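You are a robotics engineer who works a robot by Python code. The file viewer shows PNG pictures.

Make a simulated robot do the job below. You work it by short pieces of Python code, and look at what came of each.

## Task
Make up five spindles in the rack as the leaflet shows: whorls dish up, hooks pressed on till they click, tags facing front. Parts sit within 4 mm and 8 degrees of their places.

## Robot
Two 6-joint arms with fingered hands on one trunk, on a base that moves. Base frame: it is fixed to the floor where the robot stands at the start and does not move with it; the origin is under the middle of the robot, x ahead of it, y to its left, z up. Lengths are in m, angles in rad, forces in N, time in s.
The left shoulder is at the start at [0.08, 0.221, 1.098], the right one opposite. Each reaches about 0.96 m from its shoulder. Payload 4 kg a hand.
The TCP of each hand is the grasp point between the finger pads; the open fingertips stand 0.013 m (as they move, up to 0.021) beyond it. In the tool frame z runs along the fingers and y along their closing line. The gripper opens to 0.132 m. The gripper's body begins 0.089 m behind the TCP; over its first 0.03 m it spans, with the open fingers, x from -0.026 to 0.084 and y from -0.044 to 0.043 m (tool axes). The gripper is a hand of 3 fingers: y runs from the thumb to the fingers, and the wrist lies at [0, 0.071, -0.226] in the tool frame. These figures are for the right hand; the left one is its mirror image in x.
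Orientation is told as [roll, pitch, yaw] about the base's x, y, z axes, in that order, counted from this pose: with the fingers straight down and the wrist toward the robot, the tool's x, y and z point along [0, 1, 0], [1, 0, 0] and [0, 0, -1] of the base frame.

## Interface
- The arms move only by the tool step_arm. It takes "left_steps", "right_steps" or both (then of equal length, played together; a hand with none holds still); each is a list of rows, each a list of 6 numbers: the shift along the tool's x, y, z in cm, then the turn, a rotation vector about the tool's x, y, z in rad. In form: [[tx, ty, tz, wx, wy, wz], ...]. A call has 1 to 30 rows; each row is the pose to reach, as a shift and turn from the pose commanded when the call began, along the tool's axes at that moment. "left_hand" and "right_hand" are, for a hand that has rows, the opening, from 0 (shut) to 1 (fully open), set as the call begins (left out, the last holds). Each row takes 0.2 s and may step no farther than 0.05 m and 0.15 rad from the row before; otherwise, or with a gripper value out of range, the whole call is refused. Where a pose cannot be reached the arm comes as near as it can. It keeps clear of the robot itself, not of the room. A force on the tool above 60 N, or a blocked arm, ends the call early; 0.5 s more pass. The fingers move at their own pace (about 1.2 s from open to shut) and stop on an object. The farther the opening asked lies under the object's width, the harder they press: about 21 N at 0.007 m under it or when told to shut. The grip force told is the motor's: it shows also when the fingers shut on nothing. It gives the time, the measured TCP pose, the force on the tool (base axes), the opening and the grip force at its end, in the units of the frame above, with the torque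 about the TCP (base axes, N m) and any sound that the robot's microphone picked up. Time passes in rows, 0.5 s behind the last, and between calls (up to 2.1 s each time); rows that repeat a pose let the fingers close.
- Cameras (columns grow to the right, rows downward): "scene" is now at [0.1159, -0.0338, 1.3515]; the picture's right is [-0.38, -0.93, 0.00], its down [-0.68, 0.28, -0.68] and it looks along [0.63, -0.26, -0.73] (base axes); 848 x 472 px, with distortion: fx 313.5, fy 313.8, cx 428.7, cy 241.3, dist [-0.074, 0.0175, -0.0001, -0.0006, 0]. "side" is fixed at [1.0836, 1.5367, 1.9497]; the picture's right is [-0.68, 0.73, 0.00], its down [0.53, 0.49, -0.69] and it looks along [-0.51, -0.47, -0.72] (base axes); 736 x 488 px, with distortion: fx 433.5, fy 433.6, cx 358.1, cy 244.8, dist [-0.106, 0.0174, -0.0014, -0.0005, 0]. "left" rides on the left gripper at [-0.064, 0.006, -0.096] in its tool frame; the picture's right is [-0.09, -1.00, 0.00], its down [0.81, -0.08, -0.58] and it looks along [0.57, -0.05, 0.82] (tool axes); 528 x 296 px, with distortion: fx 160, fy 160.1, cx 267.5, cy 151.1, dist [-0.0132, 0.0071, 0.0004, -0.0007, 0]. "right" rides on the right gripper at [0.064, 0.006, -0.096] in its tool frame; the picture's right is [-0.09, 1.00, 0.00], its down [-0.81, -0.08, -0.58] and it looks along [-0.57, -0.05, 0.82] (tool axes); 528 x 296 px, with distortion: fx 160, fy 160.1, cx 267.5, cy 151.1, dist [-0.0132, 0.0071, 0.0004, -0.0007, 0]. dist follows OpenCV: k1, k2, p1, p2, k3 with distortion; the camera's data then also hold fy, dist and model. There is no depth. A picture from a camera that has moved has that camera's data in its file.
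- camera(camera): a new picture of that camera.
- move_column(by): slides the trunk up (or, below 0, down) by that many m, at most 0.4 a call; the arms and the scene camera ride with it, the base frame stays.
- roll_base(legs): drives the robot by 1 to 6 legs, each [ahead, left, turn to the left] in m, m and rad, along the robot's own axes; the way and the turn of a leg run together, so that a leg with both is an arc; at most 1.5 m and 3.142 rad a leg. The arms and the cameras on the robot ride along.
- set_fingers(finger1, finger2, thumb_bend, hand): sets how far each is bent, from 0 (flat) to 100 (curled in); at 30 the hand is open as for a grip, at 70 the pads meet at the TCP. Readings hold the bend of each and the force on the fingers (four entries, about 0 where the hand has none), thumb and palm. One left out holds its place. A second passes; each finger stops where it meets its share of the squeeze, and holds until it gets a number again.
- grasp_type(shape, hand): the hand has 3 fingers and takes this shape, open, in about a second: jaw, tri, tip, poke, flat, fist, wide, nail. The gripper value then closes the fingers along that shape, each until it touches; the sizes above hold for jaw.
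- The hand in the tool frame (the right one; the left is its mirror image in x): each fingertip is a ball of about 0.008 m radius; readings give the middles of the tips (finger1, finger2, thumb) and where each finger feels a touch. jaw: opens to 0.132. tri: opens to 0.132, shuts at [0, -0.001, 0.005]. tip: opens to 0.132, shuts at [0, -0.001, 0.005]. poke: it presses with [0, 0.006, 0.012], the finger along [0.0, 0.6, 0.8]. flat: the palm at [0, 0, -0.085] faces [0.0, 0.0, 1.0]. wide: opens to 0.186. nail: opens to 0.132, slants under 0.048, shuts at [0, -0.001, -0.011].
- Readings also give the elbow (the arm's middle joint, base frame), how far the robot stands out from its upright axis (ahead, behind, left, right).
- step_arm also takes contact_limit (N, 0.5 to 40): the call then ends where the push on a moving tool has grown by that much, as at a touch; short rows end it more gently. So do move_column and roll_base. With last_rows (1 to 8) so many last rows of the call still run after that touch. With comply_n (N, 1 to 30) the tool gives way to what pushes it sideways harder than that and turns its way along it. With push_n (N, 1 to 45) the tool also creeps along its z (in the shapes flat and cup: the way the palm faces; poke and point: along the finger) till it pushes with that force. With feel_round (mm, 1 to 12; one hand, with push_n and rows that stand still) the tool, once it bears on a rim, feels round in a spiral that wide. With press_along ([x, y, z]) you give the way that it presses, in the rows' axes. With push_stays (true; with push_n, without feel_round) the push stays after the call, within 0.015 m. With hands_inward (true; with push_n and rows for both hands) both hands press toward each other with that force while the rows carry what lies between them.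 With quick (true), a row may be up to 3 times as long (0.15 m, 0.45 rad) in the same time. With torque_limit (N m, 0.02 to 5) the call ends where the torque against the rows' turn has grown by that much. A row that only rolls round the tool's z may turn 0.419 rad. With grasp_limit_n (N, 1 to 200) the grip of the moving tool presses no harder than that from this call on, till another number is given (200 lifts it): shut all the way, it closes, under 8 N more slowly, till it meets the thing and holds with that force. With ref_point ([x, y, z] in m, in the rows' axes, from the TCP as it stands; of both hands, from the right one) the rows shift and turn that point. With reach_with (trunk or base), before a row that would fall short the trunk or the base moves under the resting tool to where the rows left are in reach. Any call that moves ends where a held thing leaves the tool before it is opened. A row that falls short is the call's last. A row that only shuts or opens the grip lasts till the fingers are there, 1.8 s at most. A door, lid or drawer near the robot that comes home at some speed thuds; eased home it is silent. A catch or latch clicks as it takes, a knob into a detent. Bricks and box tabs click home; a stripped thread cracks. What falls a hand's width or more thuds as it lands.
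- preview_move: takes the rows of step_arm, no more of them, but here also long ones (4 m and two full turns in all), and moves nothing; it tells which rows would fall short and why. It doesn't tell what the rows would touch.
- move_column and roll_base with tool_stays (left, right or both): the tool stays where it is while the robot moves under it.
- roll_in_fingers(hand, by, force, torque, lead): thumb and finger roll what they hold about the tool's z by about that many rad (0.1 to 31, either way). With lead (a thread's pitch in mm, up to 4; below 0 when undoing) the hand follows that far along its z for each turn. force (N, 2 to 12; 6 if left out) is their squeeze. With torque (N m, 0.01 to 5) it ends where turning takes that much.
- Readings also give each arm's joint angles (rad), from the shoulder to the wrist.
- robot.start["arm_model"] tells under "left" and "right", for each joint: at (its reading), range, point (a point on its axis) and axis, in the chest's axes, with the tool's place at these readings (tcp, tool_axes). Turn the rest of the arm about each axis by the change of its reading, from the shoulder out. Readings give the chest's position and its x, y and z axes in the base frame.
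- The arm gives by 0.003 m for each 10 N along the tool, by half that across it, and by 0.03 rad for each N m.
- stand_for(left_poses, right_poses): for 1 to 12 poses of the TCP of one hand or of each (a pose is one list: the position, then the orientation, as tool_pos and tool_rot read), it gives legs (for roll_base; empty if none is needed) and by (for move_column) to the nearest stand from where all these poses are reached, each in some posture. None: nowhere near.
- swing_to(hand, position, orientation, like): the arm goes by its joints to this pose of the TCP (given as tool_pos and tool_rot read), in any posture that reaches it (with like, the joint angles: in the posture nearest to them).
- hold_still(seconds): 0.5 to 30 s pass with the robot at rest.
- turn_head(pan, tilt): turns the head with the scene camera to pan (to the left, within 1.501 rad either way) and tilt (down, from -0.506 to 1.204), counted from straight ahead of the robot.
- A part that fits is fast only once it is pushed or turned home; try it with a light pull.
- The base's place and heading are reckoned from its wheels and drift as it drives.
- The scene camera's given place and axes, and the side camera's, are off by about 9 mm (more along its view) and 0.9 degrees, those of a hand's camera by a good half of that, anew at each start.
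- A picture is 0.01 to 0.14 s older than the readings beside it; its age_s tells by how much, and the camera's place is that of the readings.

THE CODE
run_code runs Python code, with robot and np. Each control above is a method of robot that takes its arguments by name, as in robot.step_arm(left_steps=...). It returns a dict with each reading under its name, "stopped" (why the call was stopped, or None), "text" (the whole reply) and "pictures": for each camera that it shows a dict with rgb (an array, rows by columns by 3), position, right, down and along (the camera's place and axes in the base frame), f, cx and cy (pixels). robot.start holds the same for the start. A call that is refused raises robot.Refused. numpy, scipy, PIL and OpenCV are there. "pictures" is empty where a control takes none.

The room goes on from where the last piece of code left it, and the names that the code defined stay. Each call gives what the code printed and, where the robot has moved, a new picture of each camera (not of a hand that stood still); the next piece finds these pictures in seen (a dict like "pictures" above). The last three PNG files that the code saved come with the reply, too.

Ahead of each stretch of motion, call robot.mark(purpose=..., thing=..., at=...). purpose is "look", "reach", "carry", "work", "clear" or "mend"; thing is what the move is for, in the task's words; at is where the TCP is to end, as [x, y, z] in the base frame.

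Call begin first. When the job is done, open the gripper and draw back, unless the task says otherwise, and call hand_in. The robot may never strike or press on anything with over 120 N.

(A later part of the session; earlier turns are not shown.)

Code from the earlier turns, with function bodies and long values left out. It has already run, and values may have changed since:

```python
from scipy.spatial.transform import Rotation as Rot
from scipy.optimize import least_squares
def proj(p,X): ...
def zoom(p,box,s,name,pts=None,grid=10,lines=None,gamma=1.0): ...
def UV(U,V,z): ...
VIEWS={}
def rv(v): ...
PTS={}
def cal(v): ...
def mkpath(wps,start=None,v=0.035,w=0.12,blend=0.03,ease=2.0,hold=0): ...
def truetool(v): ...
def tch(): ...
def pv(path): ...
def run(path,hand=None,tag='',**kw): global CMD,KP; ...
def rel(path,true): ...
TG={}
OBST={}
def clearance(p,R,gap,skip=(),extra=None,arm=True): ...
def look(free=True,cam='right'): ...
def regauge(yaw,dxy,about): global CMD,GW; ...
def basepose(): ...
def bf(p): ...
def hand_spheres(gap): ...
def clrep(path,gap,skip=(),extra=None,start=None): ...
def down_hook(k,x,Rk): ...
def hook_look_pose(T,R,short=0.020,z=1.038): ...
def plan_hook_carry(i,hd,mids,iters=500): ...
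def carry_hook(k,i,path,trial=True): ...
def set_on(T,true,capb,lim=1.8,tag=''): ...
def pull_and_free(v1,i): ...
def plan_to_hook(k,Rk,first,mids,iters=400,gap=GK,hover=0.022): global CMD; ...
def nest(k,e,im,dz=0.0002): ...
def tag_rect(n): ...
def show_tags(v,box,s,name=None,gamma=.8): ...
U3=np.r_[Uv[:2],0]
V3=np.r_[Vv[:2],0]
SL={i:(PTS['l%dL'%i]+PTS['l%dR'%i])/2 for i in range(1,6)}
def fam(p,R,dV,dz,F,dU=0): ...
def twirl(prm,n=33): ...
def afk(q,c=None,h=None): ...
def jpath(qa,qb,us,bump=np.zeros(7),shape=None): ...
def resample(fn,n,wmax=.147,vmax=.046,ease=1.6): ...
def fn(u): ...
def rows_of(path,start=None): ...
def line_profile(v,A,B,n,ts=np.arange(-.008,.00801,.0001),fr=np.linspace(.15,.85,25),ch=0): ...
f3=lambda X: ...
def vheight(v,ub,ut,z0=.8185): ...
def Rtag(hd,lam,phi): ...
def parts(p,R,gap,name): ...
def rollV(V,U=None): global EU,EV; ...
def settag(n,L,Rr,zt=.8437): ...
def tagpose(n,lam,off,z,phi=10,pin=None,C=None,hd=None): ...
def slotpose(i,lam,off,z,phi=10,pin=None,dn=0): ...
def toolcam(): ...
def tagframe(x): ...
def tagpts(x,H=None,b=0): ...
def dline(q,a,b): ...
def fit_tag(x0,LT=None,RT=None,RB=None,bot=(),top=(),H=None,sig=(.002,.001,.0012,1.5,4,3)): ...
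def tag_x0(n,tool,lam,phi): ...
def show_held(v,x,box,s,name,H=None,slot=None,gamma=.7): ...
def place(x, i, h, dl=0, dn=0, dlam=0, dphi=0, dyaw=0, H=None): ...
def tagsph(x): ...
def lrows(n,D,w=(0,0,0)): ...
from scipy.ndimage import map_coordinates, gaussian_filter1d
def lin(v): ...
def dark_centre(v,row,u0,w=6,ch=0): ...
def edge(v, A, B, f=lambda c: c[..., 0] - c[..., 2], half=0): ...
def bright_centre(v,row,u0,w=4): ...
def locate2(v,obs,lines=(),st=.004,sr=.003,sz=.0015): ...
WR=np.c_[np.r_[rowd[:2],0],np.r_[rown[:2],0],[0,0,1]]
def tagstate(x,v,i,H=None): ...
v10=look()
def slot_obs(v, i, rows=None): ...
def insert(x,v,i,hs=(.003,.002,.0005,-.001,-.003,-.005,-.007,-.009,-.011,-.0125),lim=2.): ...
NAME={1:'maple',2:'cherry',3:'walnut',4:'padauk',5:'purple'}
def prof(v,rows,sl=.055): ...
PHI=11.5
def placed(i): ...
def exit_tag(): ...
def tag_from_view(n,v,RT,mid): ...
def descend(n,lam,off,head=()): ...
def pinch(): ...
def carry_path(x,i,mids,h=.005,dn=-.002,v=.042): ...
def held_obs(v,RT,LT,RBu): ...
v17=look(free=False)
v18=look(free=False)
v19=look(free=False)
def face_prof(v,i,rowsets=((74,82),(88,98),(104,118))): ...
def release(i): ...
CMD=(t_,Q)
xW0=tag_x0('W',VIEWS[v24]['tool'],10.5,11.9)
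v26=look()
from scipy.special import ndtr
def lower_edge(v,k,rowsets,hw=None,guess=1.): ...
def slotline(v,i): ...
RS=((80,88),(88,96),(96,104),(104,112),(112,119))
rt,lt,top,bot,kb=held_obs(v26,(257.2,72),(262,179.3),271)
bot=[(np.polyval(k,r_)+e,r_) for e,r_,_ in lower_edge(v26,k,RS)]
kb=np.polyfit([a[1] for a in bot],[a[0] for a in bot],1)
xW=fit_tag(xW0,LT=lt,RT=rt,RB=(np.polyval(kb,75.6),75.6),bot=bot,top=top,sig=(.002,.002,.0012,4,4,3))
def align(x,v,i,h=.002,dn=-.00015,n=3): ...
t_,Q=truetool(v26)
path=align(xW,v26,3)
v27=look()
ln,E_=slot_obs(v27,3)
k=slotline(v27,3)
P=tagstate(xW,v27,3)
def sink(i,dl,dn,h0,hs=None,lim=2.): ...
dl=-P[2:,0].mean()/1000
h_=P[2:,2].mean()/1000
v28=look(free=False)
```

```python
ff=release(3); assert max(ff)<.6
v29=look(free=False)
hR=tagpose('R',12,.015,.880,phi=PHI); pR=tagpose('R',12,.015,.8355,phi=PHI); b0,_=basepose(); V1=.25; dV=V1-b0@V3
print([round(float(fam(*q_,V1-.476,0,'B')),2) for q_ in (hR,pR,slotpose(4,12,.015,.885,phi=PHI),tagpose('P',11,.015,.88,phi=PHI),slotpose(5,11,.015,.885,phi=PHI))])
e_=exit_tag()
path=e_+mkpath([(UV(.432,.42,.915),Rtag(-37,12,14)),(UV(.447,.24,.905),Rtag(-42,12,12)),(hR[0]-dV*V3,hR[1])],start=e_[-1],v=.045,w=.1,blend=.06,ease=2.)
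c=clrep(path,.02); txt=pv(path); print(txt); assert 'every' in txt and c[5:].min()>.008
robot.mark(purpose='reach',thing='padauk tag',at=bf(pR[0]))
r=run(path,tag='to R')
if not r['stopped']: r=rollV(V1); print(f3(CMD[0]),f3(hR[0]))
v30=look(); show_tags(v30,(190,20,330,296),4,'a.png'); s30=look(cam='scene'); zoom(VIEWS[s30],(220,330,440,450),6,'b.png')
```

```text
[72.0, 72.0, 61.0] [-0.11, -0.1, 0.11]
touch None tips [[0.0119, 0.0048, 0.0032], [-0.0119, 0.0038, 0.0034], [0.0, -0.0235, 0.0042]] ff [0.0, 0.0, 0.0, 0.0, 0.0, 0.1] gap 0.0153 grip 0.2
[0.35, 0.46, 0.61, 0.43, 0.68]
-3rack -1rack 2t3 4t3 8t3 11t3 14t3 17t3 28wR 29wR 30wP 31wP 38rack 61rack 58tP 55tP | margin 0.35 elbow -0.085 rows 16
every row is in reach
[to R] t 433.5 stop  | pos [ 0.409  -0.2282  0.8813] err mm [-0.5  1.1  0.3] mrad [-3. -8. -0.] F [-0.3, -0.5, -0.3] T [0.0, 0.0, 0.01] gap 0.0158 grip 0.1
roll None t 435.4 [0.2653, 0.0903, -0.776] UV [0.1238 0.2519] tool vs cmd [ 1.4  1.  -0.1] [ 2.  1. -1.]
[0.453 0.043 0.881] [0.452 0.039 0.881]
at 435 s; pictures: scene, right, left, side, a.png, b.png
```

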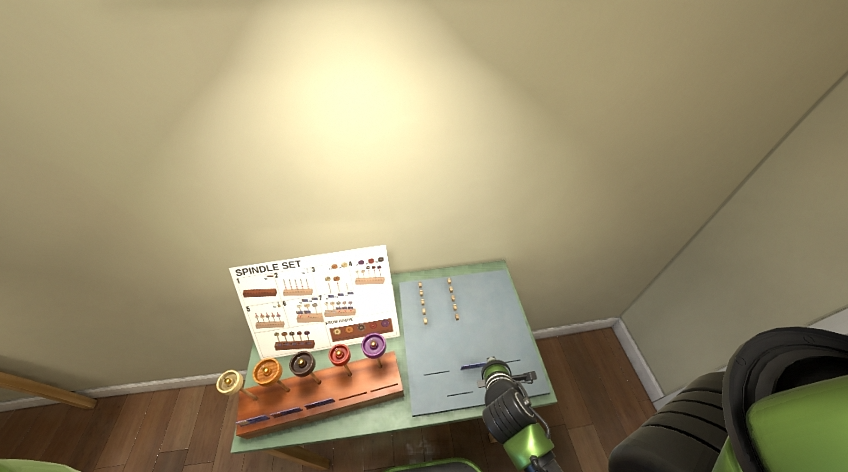

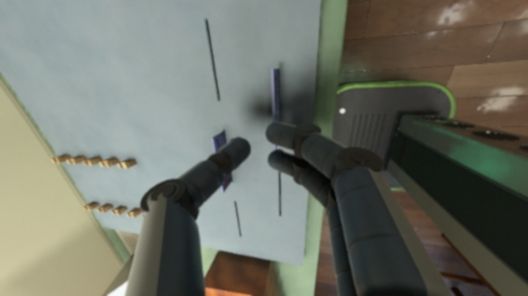

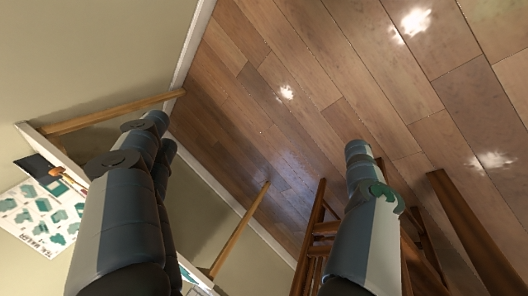

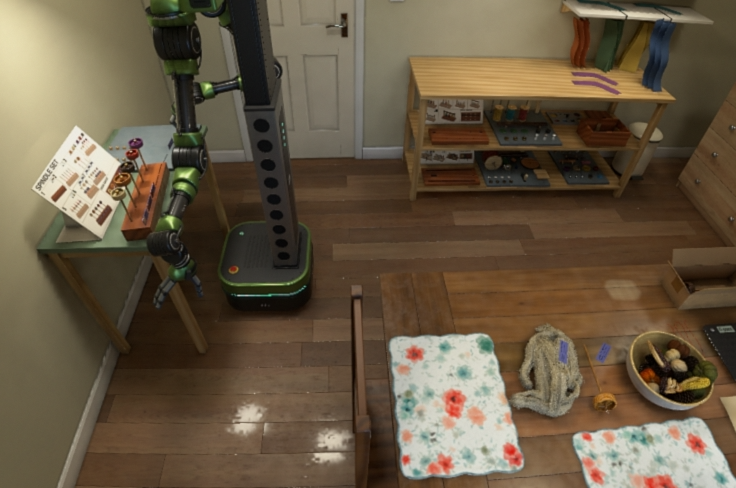

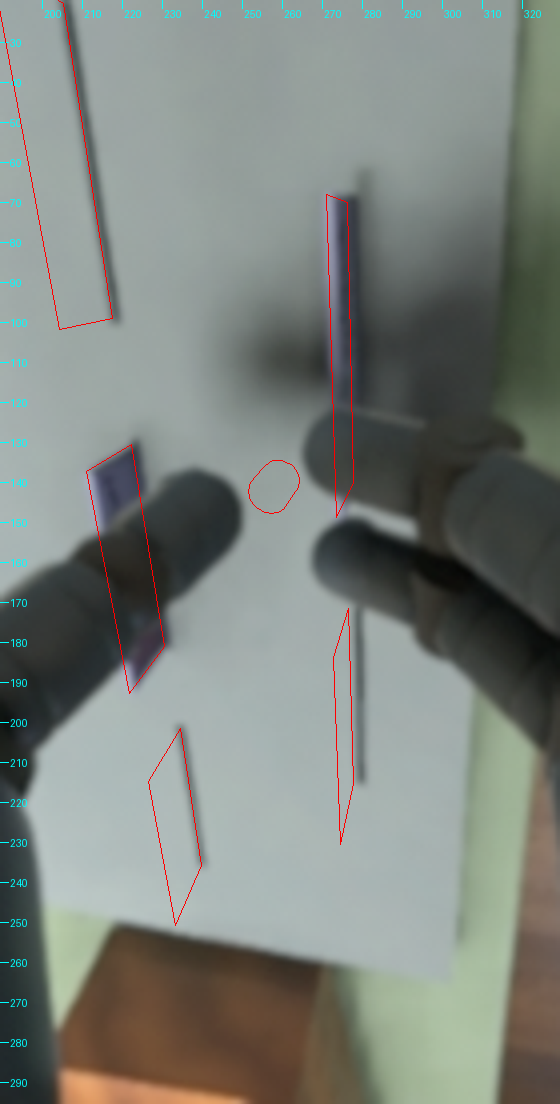

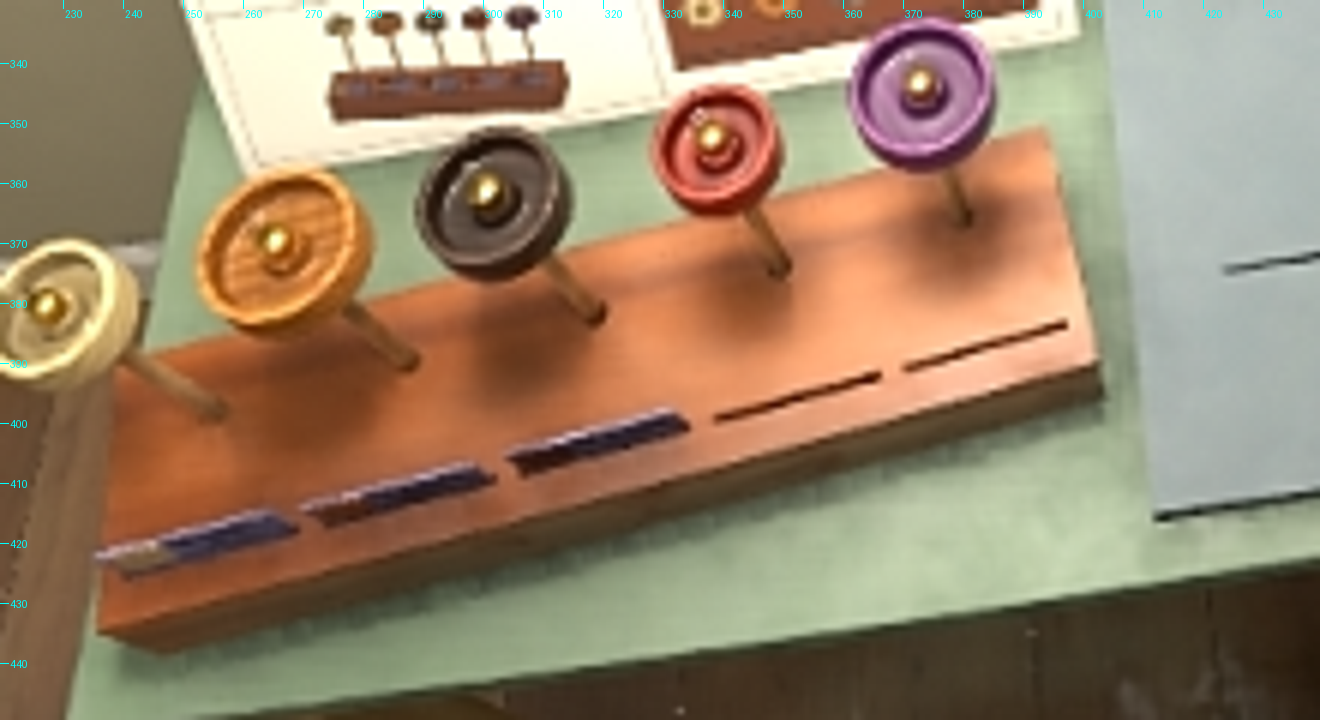

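```python
tag_from_view('R',v30,(bright_centre(v30,76,272.5)[0]-.25,68.2),(bright_centre(v30,100,273.2)[0],100))
e=.0011*U3; regauge(0,e,CMD[0]); a,b=TG['R']; settag('R',((a+e)@U3,a@V3),((b+e)@U3,b@V3))
path,pR=descend('R',12,.015); path=[((CMD[0]*2+path[0][0])/3+[0,0,.001],CMD[1])]+path; print([f3(a[0]).tolist() for a in path],pv(path))
robot.mark(purpose='reach',thing='padauk tag',at=bf(pR[0]))
r=run(path,tag='down R'); tch()
v31=look(); show_tags(v31,(200,40,340,210),6,'a.png')
```

```text
R moved mm [-0.7  0. ] dir -1.0
GW yaw mrad 0.0 shift at TCP mm [ 1.1 -0.4  0. ]
[[0.453, 0.042, 0.876], [0.449, 0.039, 0.865], [0.449, 0.039, 0.855], [0.449, 0.039, 0.846], [0.451, 0.039, 0.84], [0.452, 0.039, 0.837], [0.452, 0.039, 0.837]] every row is in reach
[down R] t 437.0 stop  | pos [ 0.3462 -0.2924  0.836 ] err mm [-0.8 -0.2 -0.5] mrad [ 3. -1. -1.] F [0.3, -0.6, -0.1] T [0.01, 0.02, 0.02] gap 0.0158 grip 0.0
touch None tips [[0.0119, 0.0048, 0.0032], [-0.0119, 0.0038, 0.0034], [0.0007, -0.0239, 0.0039]] ff [0.0, 0.0, 0.0, 0.0, 0.0, 0.0] gap 0.0158 grip 0.0
at 437 s; pictures: scene, right, side, a.png
```

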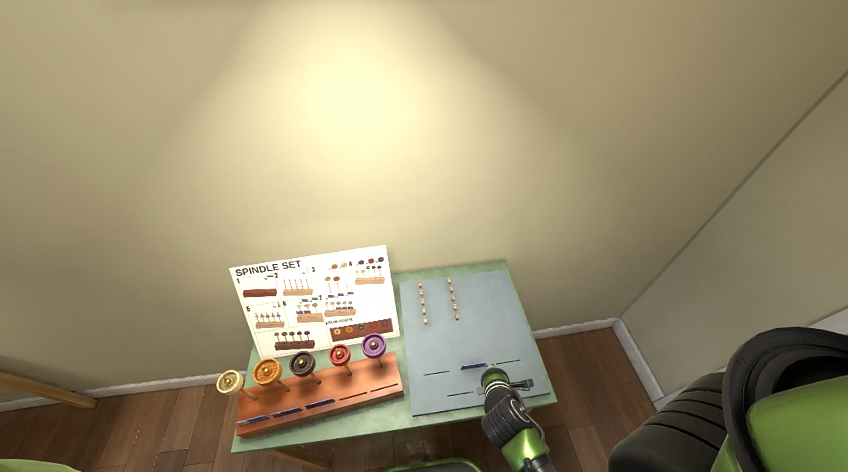

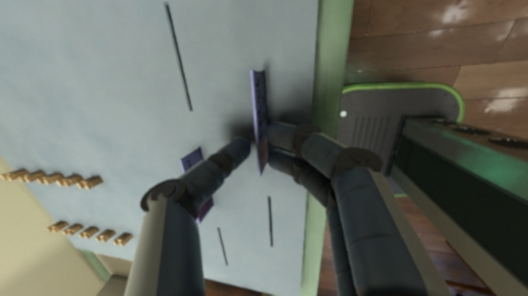

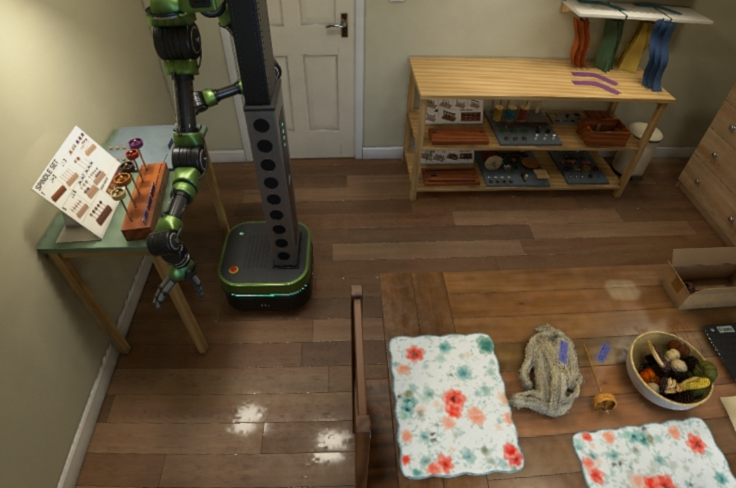

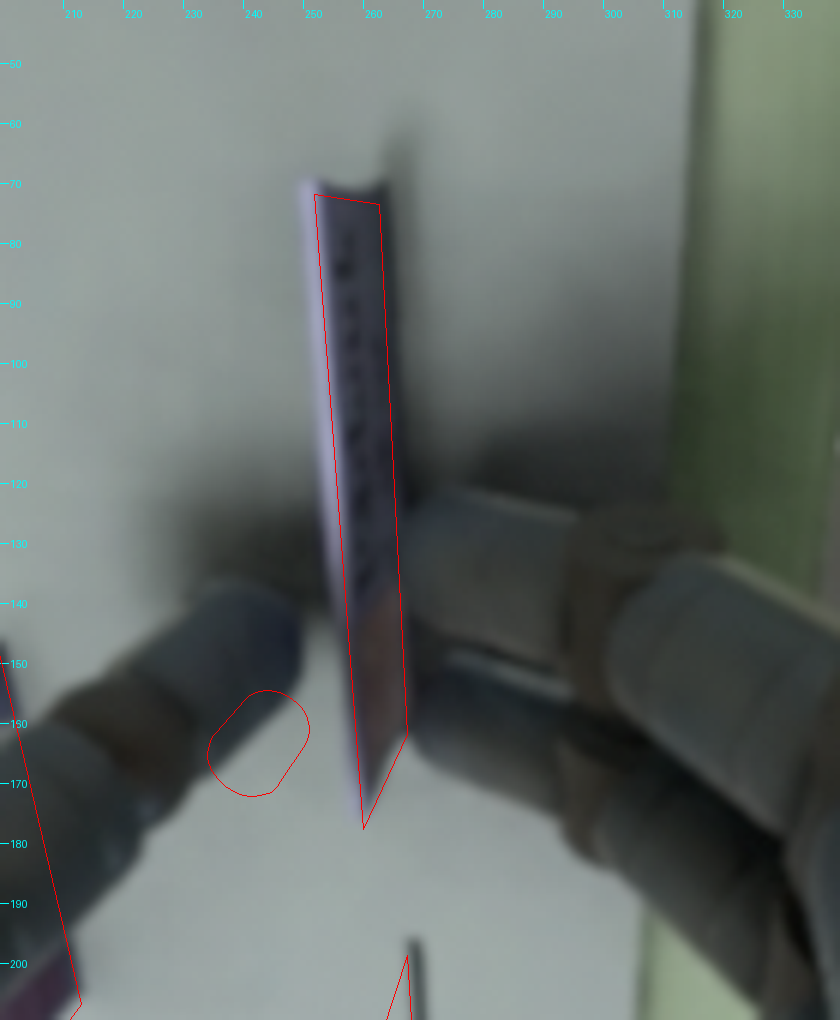

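```python
xR0=tag_x0('R',VIEWS[v31]['tool'],13.3,11.9); xR0[1]=-.0053; xR0[0]+=.0017; xR0[2]+=.0005; print(xR0); regauge(0,.0017*V3-.0005*U3,CMD[0])
OBST.pop('tR'); ex=tagsph(xR0); mids=[(UV(.455,.17,.905),Rtag(-42,13,12))]
path=carry_path(xR0,4,mids,h=.0045,dn=0); c=clrep(path,.016,extra=ex); txt=pv(path); print(txt)
assert 'every' in txt and c[:-4].min()>.008
ff=pinch(); v32=look(free=False)
assert min(ff[0],ff[1])>.8 and ff[4]>3
robot.mark(purpose='carry',thing='padauk tag',at=bf(place(xR0,4,-.009)[0]))
r=run(path,tag='carry R'); tch()
v33=look(); zoom(VIEWS[v33],(170,0,320,296),4,'a.png',gamma=.7,pts=[proj(cal(v33),PTS[k]) for k in ('l4R','l5L','h4','h5','h2')]); zoom(VIEWS[v33],(240,45,290,195),8,'b.png',gamma=.6)
```

```text
[ 0.0183 -0.0053 -0.0023 13.3    11.9     0.    ]
GW yaw mrad 0.0 shift at TCP mm [2.  1.1 0. ]
38tP 38tP 40tP 43tP 47tP 52tP 56tP 60tP 64tP 46rack 18rack 14rack 11rack 11rack 10rack 7rack 4rack 2rack 2rack | margin 0.37 elbow -0.085 rows 19
every row is in reach
[74.0, 74.0, 69.0] [0.25, -0.4, 0.02]
touch [[0.0121, -0.005, 0.0021], [-0.0114, -0.0051, 0.0013], [-0.0003, -0.006, 0.0037]] tips [[0.0117, 0.0016, 0.0007], [-0.0116, 0.0029, 0.0014], [0.0, -0.0133, 0.0055]] ff [1.8, 1.9, 0.0, 0.0, 6.4, 0.1] gap 0.004 grip 4.8
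[carry R] t 442.8 stop  | pos [ 0.6357 -0.0264  0.8954] err mm [ 1.6 -1.   1.7] mrad [-0. -1. -1.] F [1.4, -0.4, -0.6] T [0.0, -0.04, -0.03] gap 0.0033 grip 6.8
touch [[0.012, -0.0042, 0.0016], [-0.0129, -0.0041, 0.0015], [0.0004, -0.0057, 0.0033]] tips [[0.0117, 0.0016, 0.0007], [-0.0117, 0.0016, -0.0007], [0.0005, -0.0121, 0.0046]] ff [3.5, 3.5, 0.1, 0.0, 7.0, 0.0] gap 0.0033 grip 6.8
at 443 s; pictures: scene, right, side, a.png, b.png
```

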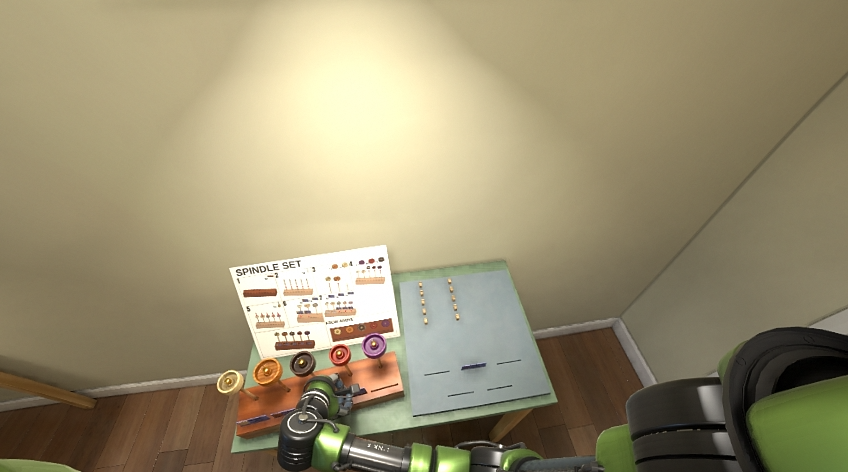

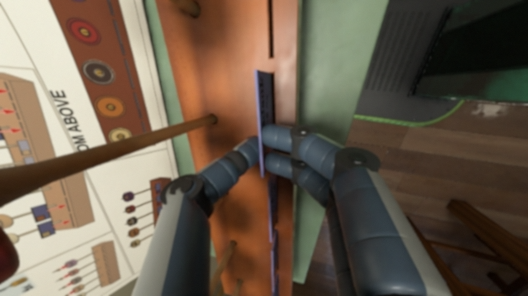

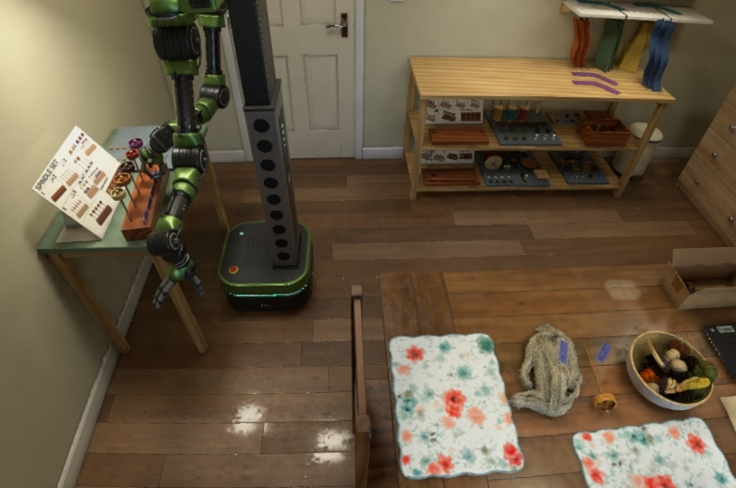

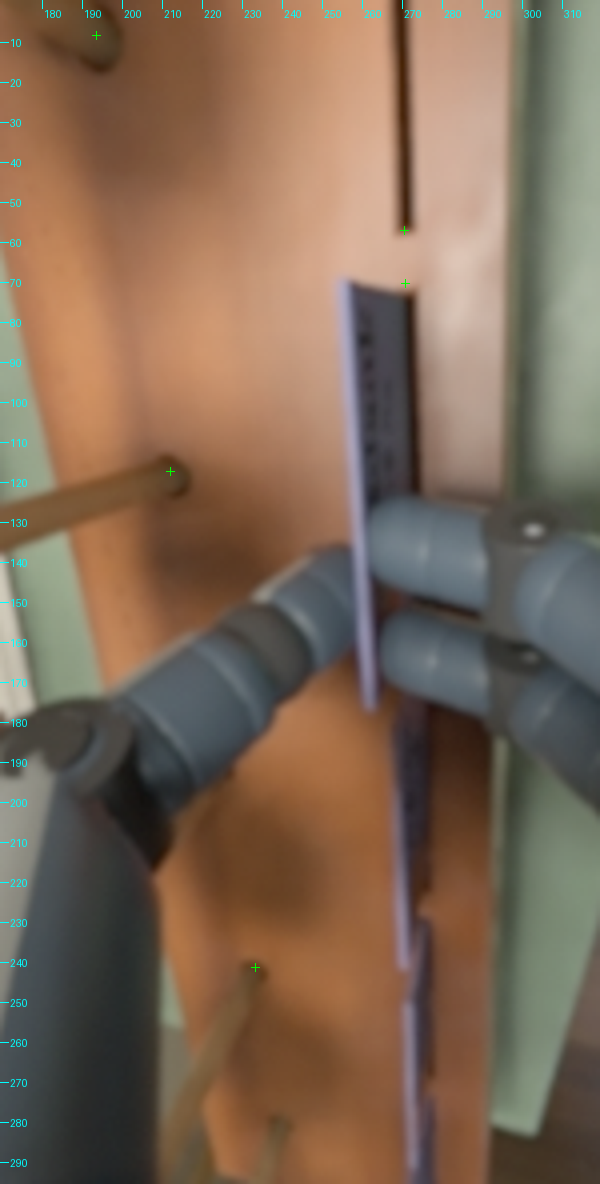

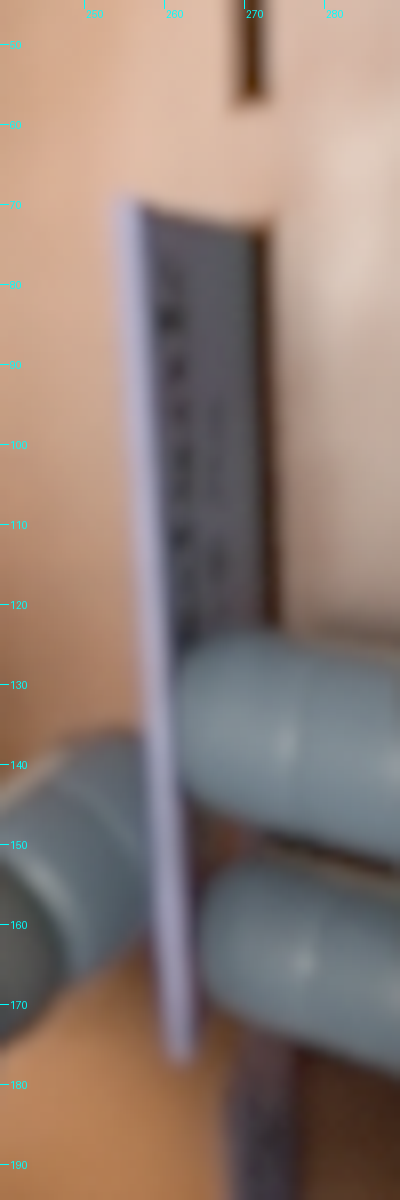

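```python
ln,E_=slot_obs(v33,4); print(E_); k=slotline(v33,4); le=lower_edge(v33,k,((78,86),)+RS[1:]); print([a[0] for a in le])
locate2(v33,{'l5L':(tuple(E_),(.5,.3)),'h4':((212.7,118.4),.9),'h5':((194.5,10),1.2),'h2':((233.5,242.5),1.2)},ln,st=.003,sr=.0025,sz=.001)
rt,lt,top,bot,kb=held_obs(v33,(255.5,69.3),(262,177.3),271)
bot=[(np.polyval(k,r_)+e,r_) for e,r_,_ in le]; kb=np.polyfit([a[1] for a in bot],[a[0] for a in bot],1)
print([np.round(edge(v33,(u,66),(u,78)),2) for u in (259,261,263,265,267)],proj(cal(v33),PTS['l4R']),edge(v33,(272,66),(272.2,78),lambda c:c[...,0]))
xR=fit_tag(xR0,LT=lt,RT=rt,RB=(np.polyval(kb,72.7),72.7),bot=bot,top=top,sig=(.002,.002,.0012,4,4,3)); P=tagstate(xR,v33,4)
show_held(v33,xR,(240,40,290,195),7,'a.png',slot=4,gamma=.6)
```

```text
[271.2515  57.4144]
[np.float64(-1.42), np.float64(-1.39), np.float64(-1.24), np.float64(-1.27), np.float64(-1.21)]
res [0.3, 0.5, 0.0, -0.7, -0.1, -1.1, 0.2, -0.5, 0.1, -0.1, -0.2, -0.1, -0.3, 0.5] true-cmd (l,n,z) mm [-0.3  0.7 -0.3] mrad [-0.  -0.6 -0.6]
RT [255.   69.2] LT [262.  176.8] top res [-0.  -0.1  0.1 -0.1 -0.   0.1 -0.  -0.1 -0. ] bot [[271.7, 75.0], [272.4, 83.0], [272.7, 91.0], [273.0, 99.0], [273.4, 107.0], [273.7, 115.0]]
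[array([259. ,  70.5]), array([261.  ,  70.99]), array([263.  ,  71.34]), array([265.  ,  71.71]), array([267.  ,  72.01])] [271.7228  70.7359] [272.1052  72.3143]
tag in tool [17.7 -5.5 -2.2] [12.8 12.5  0.1] res [-0.1 -0.5  0.   0.1  0.1  0.1 -0.1 -0.1  0.2  0.1  0.2  0.   0.2 -0.5  0.2  0.1 -0.5  0.   0.3 -0.   1.3 -0.3 -0.1  0.  -0.1  0.1  0. ]
corners LT RT RB LB (along, back, up) mm [[35.2, 1.6, 39.2], [-34.3, 1.5, 39.8], [-34.6, 1.2, 4.8], [34.9, 1.2, 4.2]]
at 443 s; pictures: a.png
```

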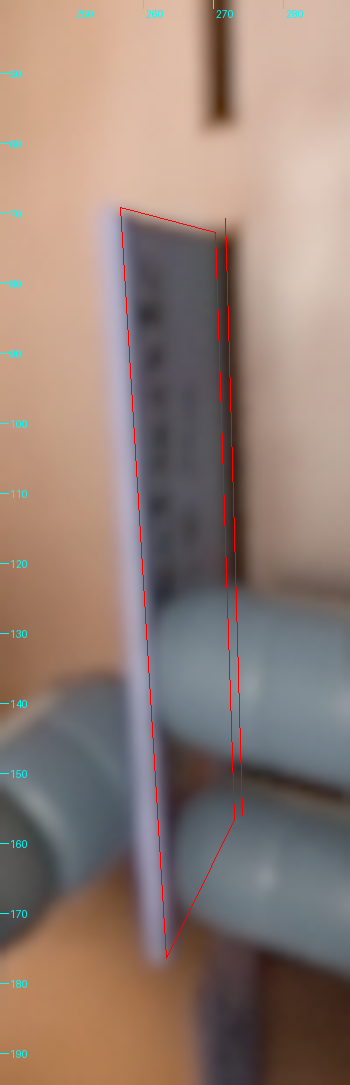

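```python
for nm,a in (('l5L',-.12795),('l5R',-.2005)): PTS[nm]=SL[3]+a*WR[:,0]
SL[5]=(PTS['l5L']+PTS['l5R'])/2
locate2(v33,{'l5L':(tuple(E_),(.5,.3)),'l4R':((272.,72.2),(1,.35)),'h4':((212.7,118.4),.9),'h5':((194.5,10),1.2),'h2':((233.5,242.5),1.2)},ln,st=.003,sr=.0025,sz=.001); P=tagstate(xR,v33,4)
t_,Q=truetool(v33); regauge(0,t_-CMD[0],CMD[0])
dl=-P[2:,0].mean()/1000+.0002; h_=P[2:,2].mean()/1000; p,Q=CMD
path=[(p+WR@[dl*k,-.0016*k,(.002-h_)*k],Q) for k in (.6,1,1)]
robot.mark(purpose='carry',thing='padauk tag',at=bf(place(xR,4,-.009)[0]))
r=run(path,tag='align R'); tch()
v34=look(); ln,E_=slot_obs(v34,4); print(E_); k=slotline(v34,4); print([a[0] for a in lower_edge(v34,k,RS)], edge(v34,(270.5,65),(270.7,77),lambda c:c[...,0]))
zoom(VIEWS[v34],(170,0,320,296),4,'a.png',gamma=.7,pts=[proj(cal(v34),PTS[k_]) for k_ in ('l4R','l5L','h4','h5','h2')]); zoom(VIEWS[v34],(240,45,290,195),8,'b.png',gamma=.6)
```

```text
res [0.0, 1.0, -0.3, -1.3, 0.1, 0.1, -0.0, -0.2, 0.2, -0.2, 0.2, -0.0, -0.2, -0.1, -0.3, 0.4] true-cmd (l,n,z) mm [-1.1  0.6 -0.4] mrad [ 0.  -0.1  0.1]
corners LT RT RB LB (along, back, up) mm [[34.5, 1.5, 39.1], [-35.0, 1.5, 39.7], [-35.3, 1.2, 4.7], [34.2, 1.2, 4.1]]
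GW yaw mrad 0.0 shift at TCP mm [ 1.9 -0.1  0. ]
[align R] t 443.7 stop  | pos [ 0.6335 -0.0252  0.8923] err mm [-0.4  0.1  0.6] mrad [-1. -1. -0.] F [-0.1, -0.4, 0.2] T [-0.01, 0.01, 0.0] gap 0.0033 grip 7.8
touch [[0.0124, -0.0042, 0.0017], [-0.0118, -0.0038, 0.0015], [-0.0006, -0.0062, 0.003]] tips [[0.0117, 0.0016, 0.0007], [-0.0117, 0.0016, -0.0007], [0.0005, -0.0121, 0.0046]] ff [3.6, 3.5, 0.0, 0.0, 7.0, 0.0] gap 0.0033 grip 7.8
[268.2193  56.7181]
[np.float64(0.88), np.float64(1.04), np.float64(1.36), np.float64(1.2), np.float64(1.41)] [270.6129  71.7763]
at 444 s; pictures: scene, side, a.png, b.png
```

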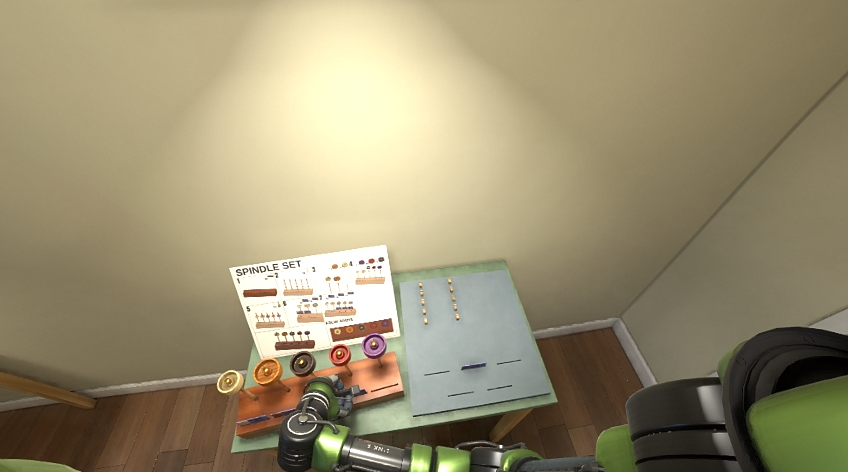

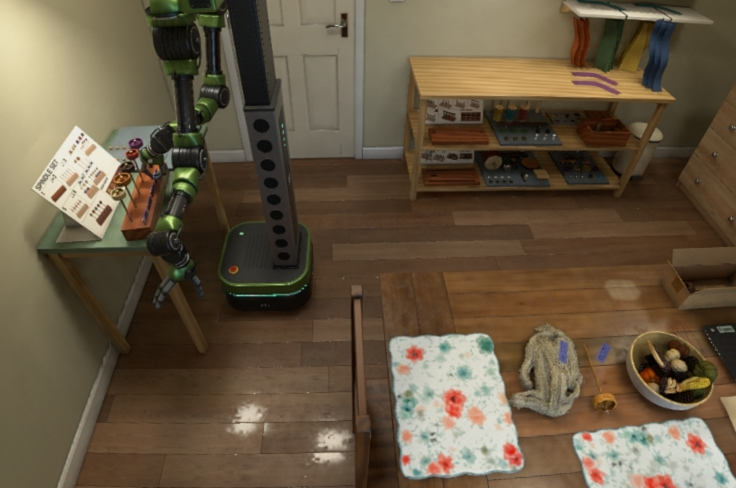

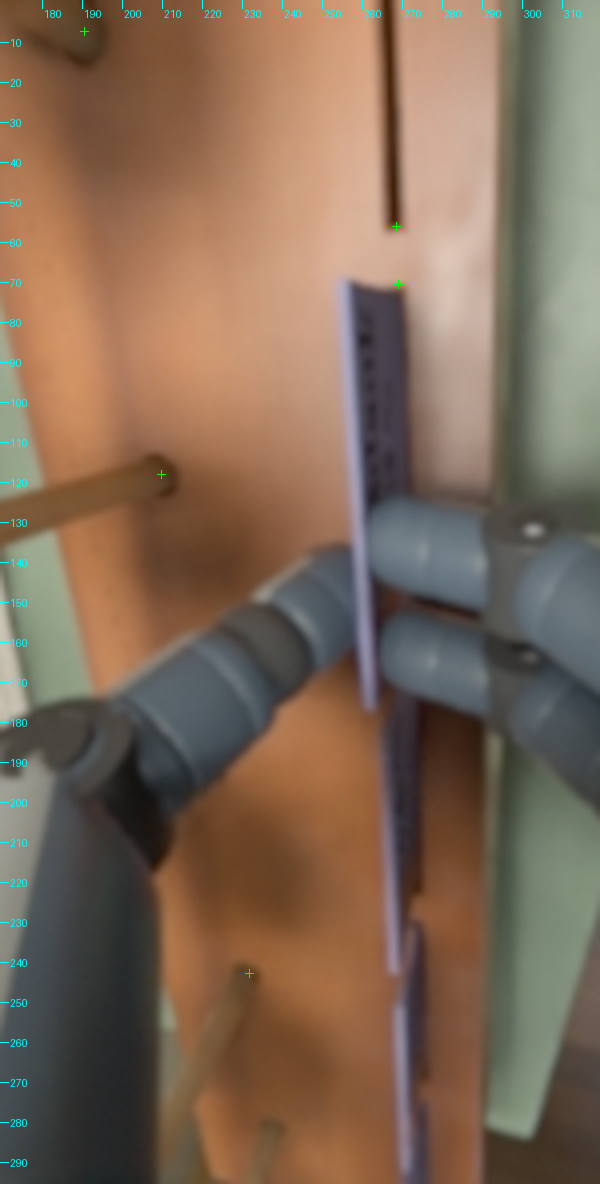

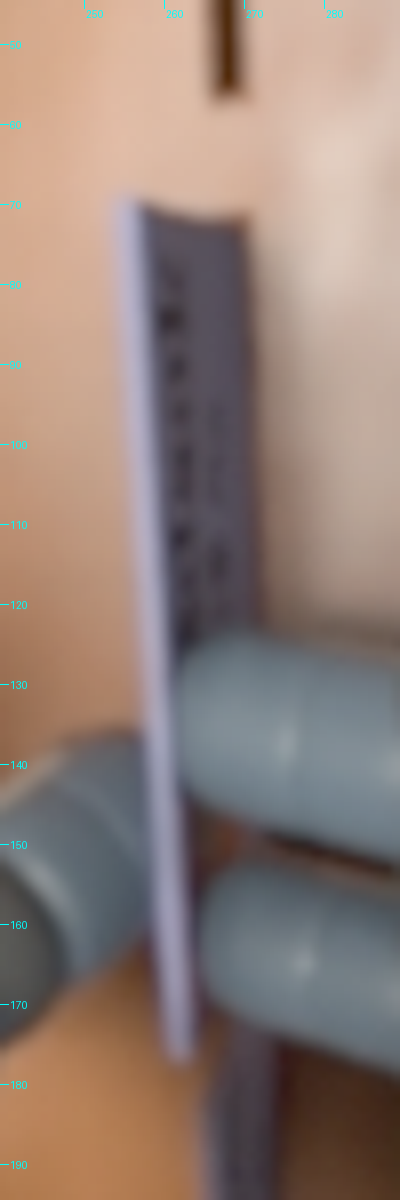

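```python
r=sink(4,.0005,.0001,.002)
v35=look(free=False); zoom(VIEWS[v35],(180,0,320,296),4,'a.png',gamma=.7)
```

```text
[sink 4] t 446.5 stop stopped in row 10 (right hand): the force on the tool change | pos [ 0.6328 -0.0269  0.8814] err mm [-1.5 -2.   3.7] mrad [-1. -1. -0.] F [1.5, -1.0, 0.0] T [0.02, -0.03, 0.01] gap 0.0033 grip 7.7
h now -8.3 stopped in row 10 (right hand): the force on the tool changed by as much as was asked; the commanded pose now lies on the row's line, as far along as the tool got
touch [[0.0121, -0.0045, 0.002], [-0.0107, -0.0043, 0.0011], [0.0003, -0.0067, 0.0027]] tips [[0.0117, 0.0016, 0.0007], [-0.0115, 0.001, 0.0002], [0.0005, -0.0121, 0.0046]] ff [3.7, 3.2, 0.0, 0.1, 7.8, 0.0] gap 0.0033 grip 7.7
at 446 s; pictures: scene, right, side, a.png
```

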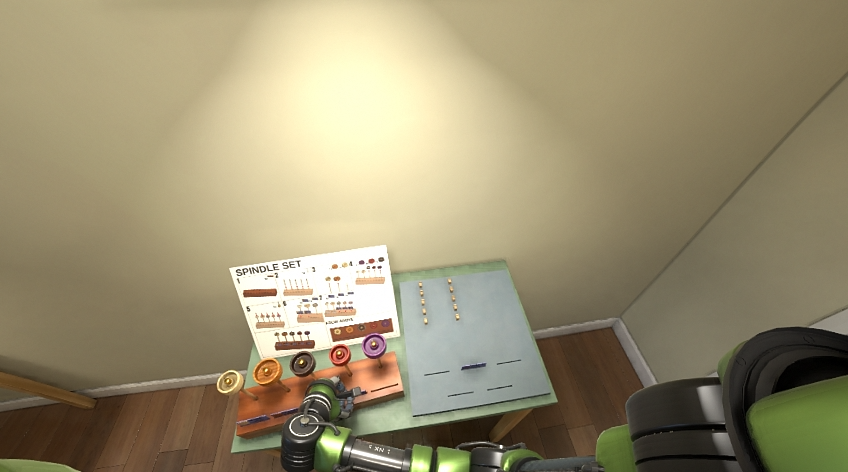

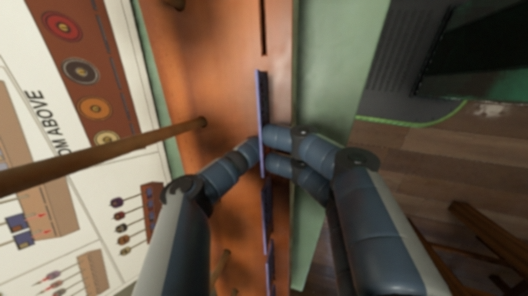

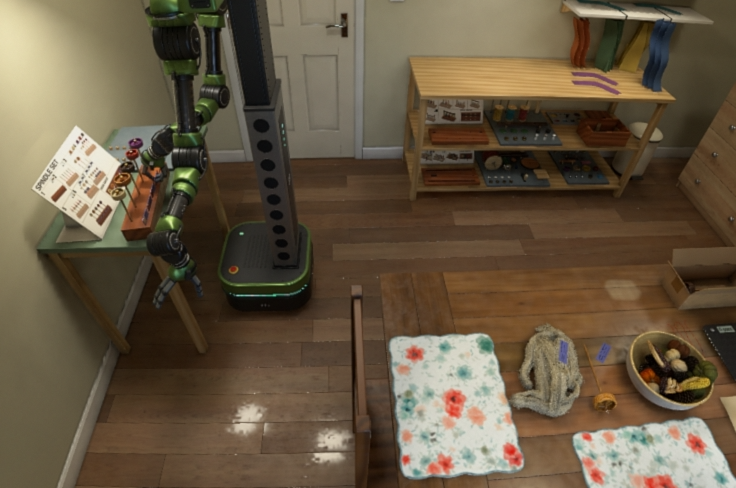

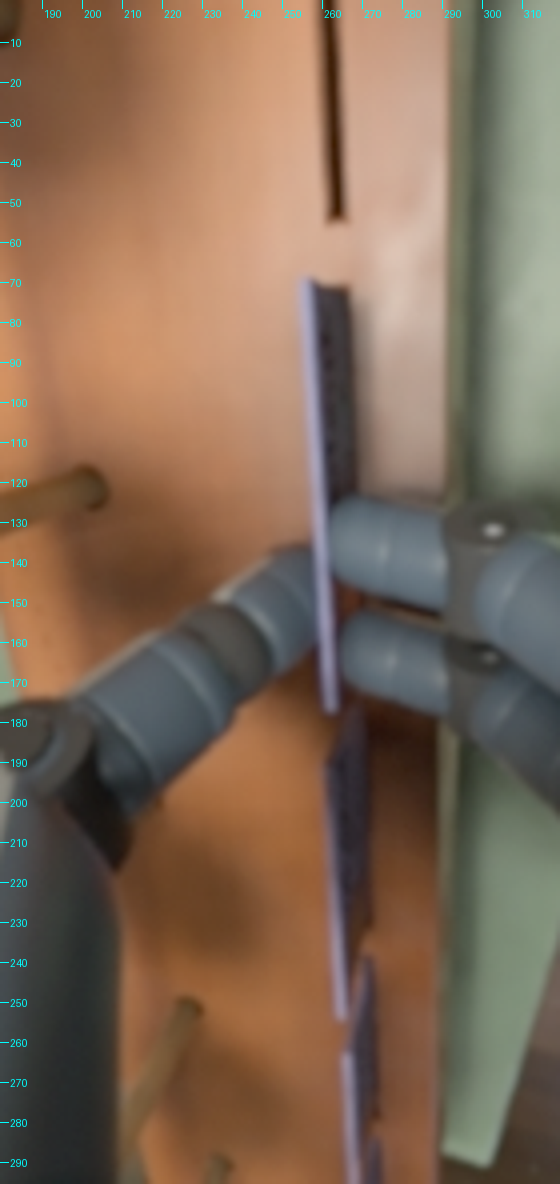

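```python
ln,E_=slot_obs(v35,4)
locate2(v35,{'l5L':(tuple(E_),(.5,.3)),'l4R':((264.5,70.3),(1,.6)),'h4':((202.3,121.3),.9),'h2':((227.3,251.8),1.2),'h1':((234.5,291.5),1.5)},ln,st=.003,sr=.003,sz=.002); P=tagstate(xR,v35,4)
assert P[:2,2].max()<28
ff=release(4); assert max(ff)<.6
v36=look(free=False); zoom(VIEWS[v36],(200,30,320,296),4,'c.png',gamma=.7)
hP=tagpose('P',11,.015,.876,phi=PHI); pP=tagpose('P',11,.015,.8355,phi=PHI); e_=exit_tag()
path=e_+mkpath([(UV(.447,.34,.913),Rtag(-37,12,14)),(UV(.475,.22,.908),Rtag(-41,11,12)),hP],start=e_[-1],v=.045,w=.1,blend=.06,ease=2.,hold=1)
c=clrep(path,.02); txt=pv(path); print(txt); assert 'every' in txt and c[5:].min()>.008
robot.mark(purpose='reach',thing='purple tag',at=bf(pP[0]))
r=run(path,tag='to P'); tch()
v37=look(); show_tags(v37,(190,20,330,296),4,'a.png'); s37=look(cam='scene'); zoom(VIEWS[s37],(220,330,440,450),6,'b.png')
```

```text
res [0.0, 0.0, 0.1, -0.0, -0.4, 0.1, 0.1, -0.1, 0.4, -0.6, -0.0, -0.1, -0.0, 0.2, 0.5, -0.4] true-cmd (l,n,z) mm [-1.1 -0.9 -1.5] mrad [ 0.1 -0.9 -0.1]
corners LT RT RB LB (along, back, up) mm [[34.7, -0.8, 25.3], [-34.8, -0.8, 25.9], [-35.1, -1.2, -9.1], [34.4, -1.1, -9.7]]
[72.0, 72.0, 61.0] [-0.09, 0.0, 0.35]
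touch None tips [[0.012, 0.003, 0.0026], [-0.0119, 0.0042, 0.003], [-0.0006, -0.0232, 0.0043]] ff [0.0, 0.0, 0.0, 0.1, 0.0, 0.1] gap 0.0152 grip 0.0
-2rack 0rack 2t4 5t4 8t4 12t4 14t4 16t4 18wP 18wP 32wP 49rack 36tP 25tP 21tP 21tP | margin 0.44 elbow -0.088 rows 16
every row is in reach
[to P] t 451.5 stop  | pos [ 0.4326 -0.2957  0.8766] err mm [-2.6 -1.4 -0.4] mrad [1. 0. 2.] F [-0.2, -0.4, -0.1] T [-0.02, 0.03, 0.0] gap 0.0155 grip 0.1
touch None tips [[0.012, 0.003, 0.0026], [-0.0119, 0.0042, 0.003], [-0.0006, -0.0232, 0.0043]] ff [0.0, 0.0, 0.0, 0.0, 0.0, 0.0] gap 0.0155 grip 0.1
at 451 s; pictures: scene, right, side, c.png, a.png, b.png
```

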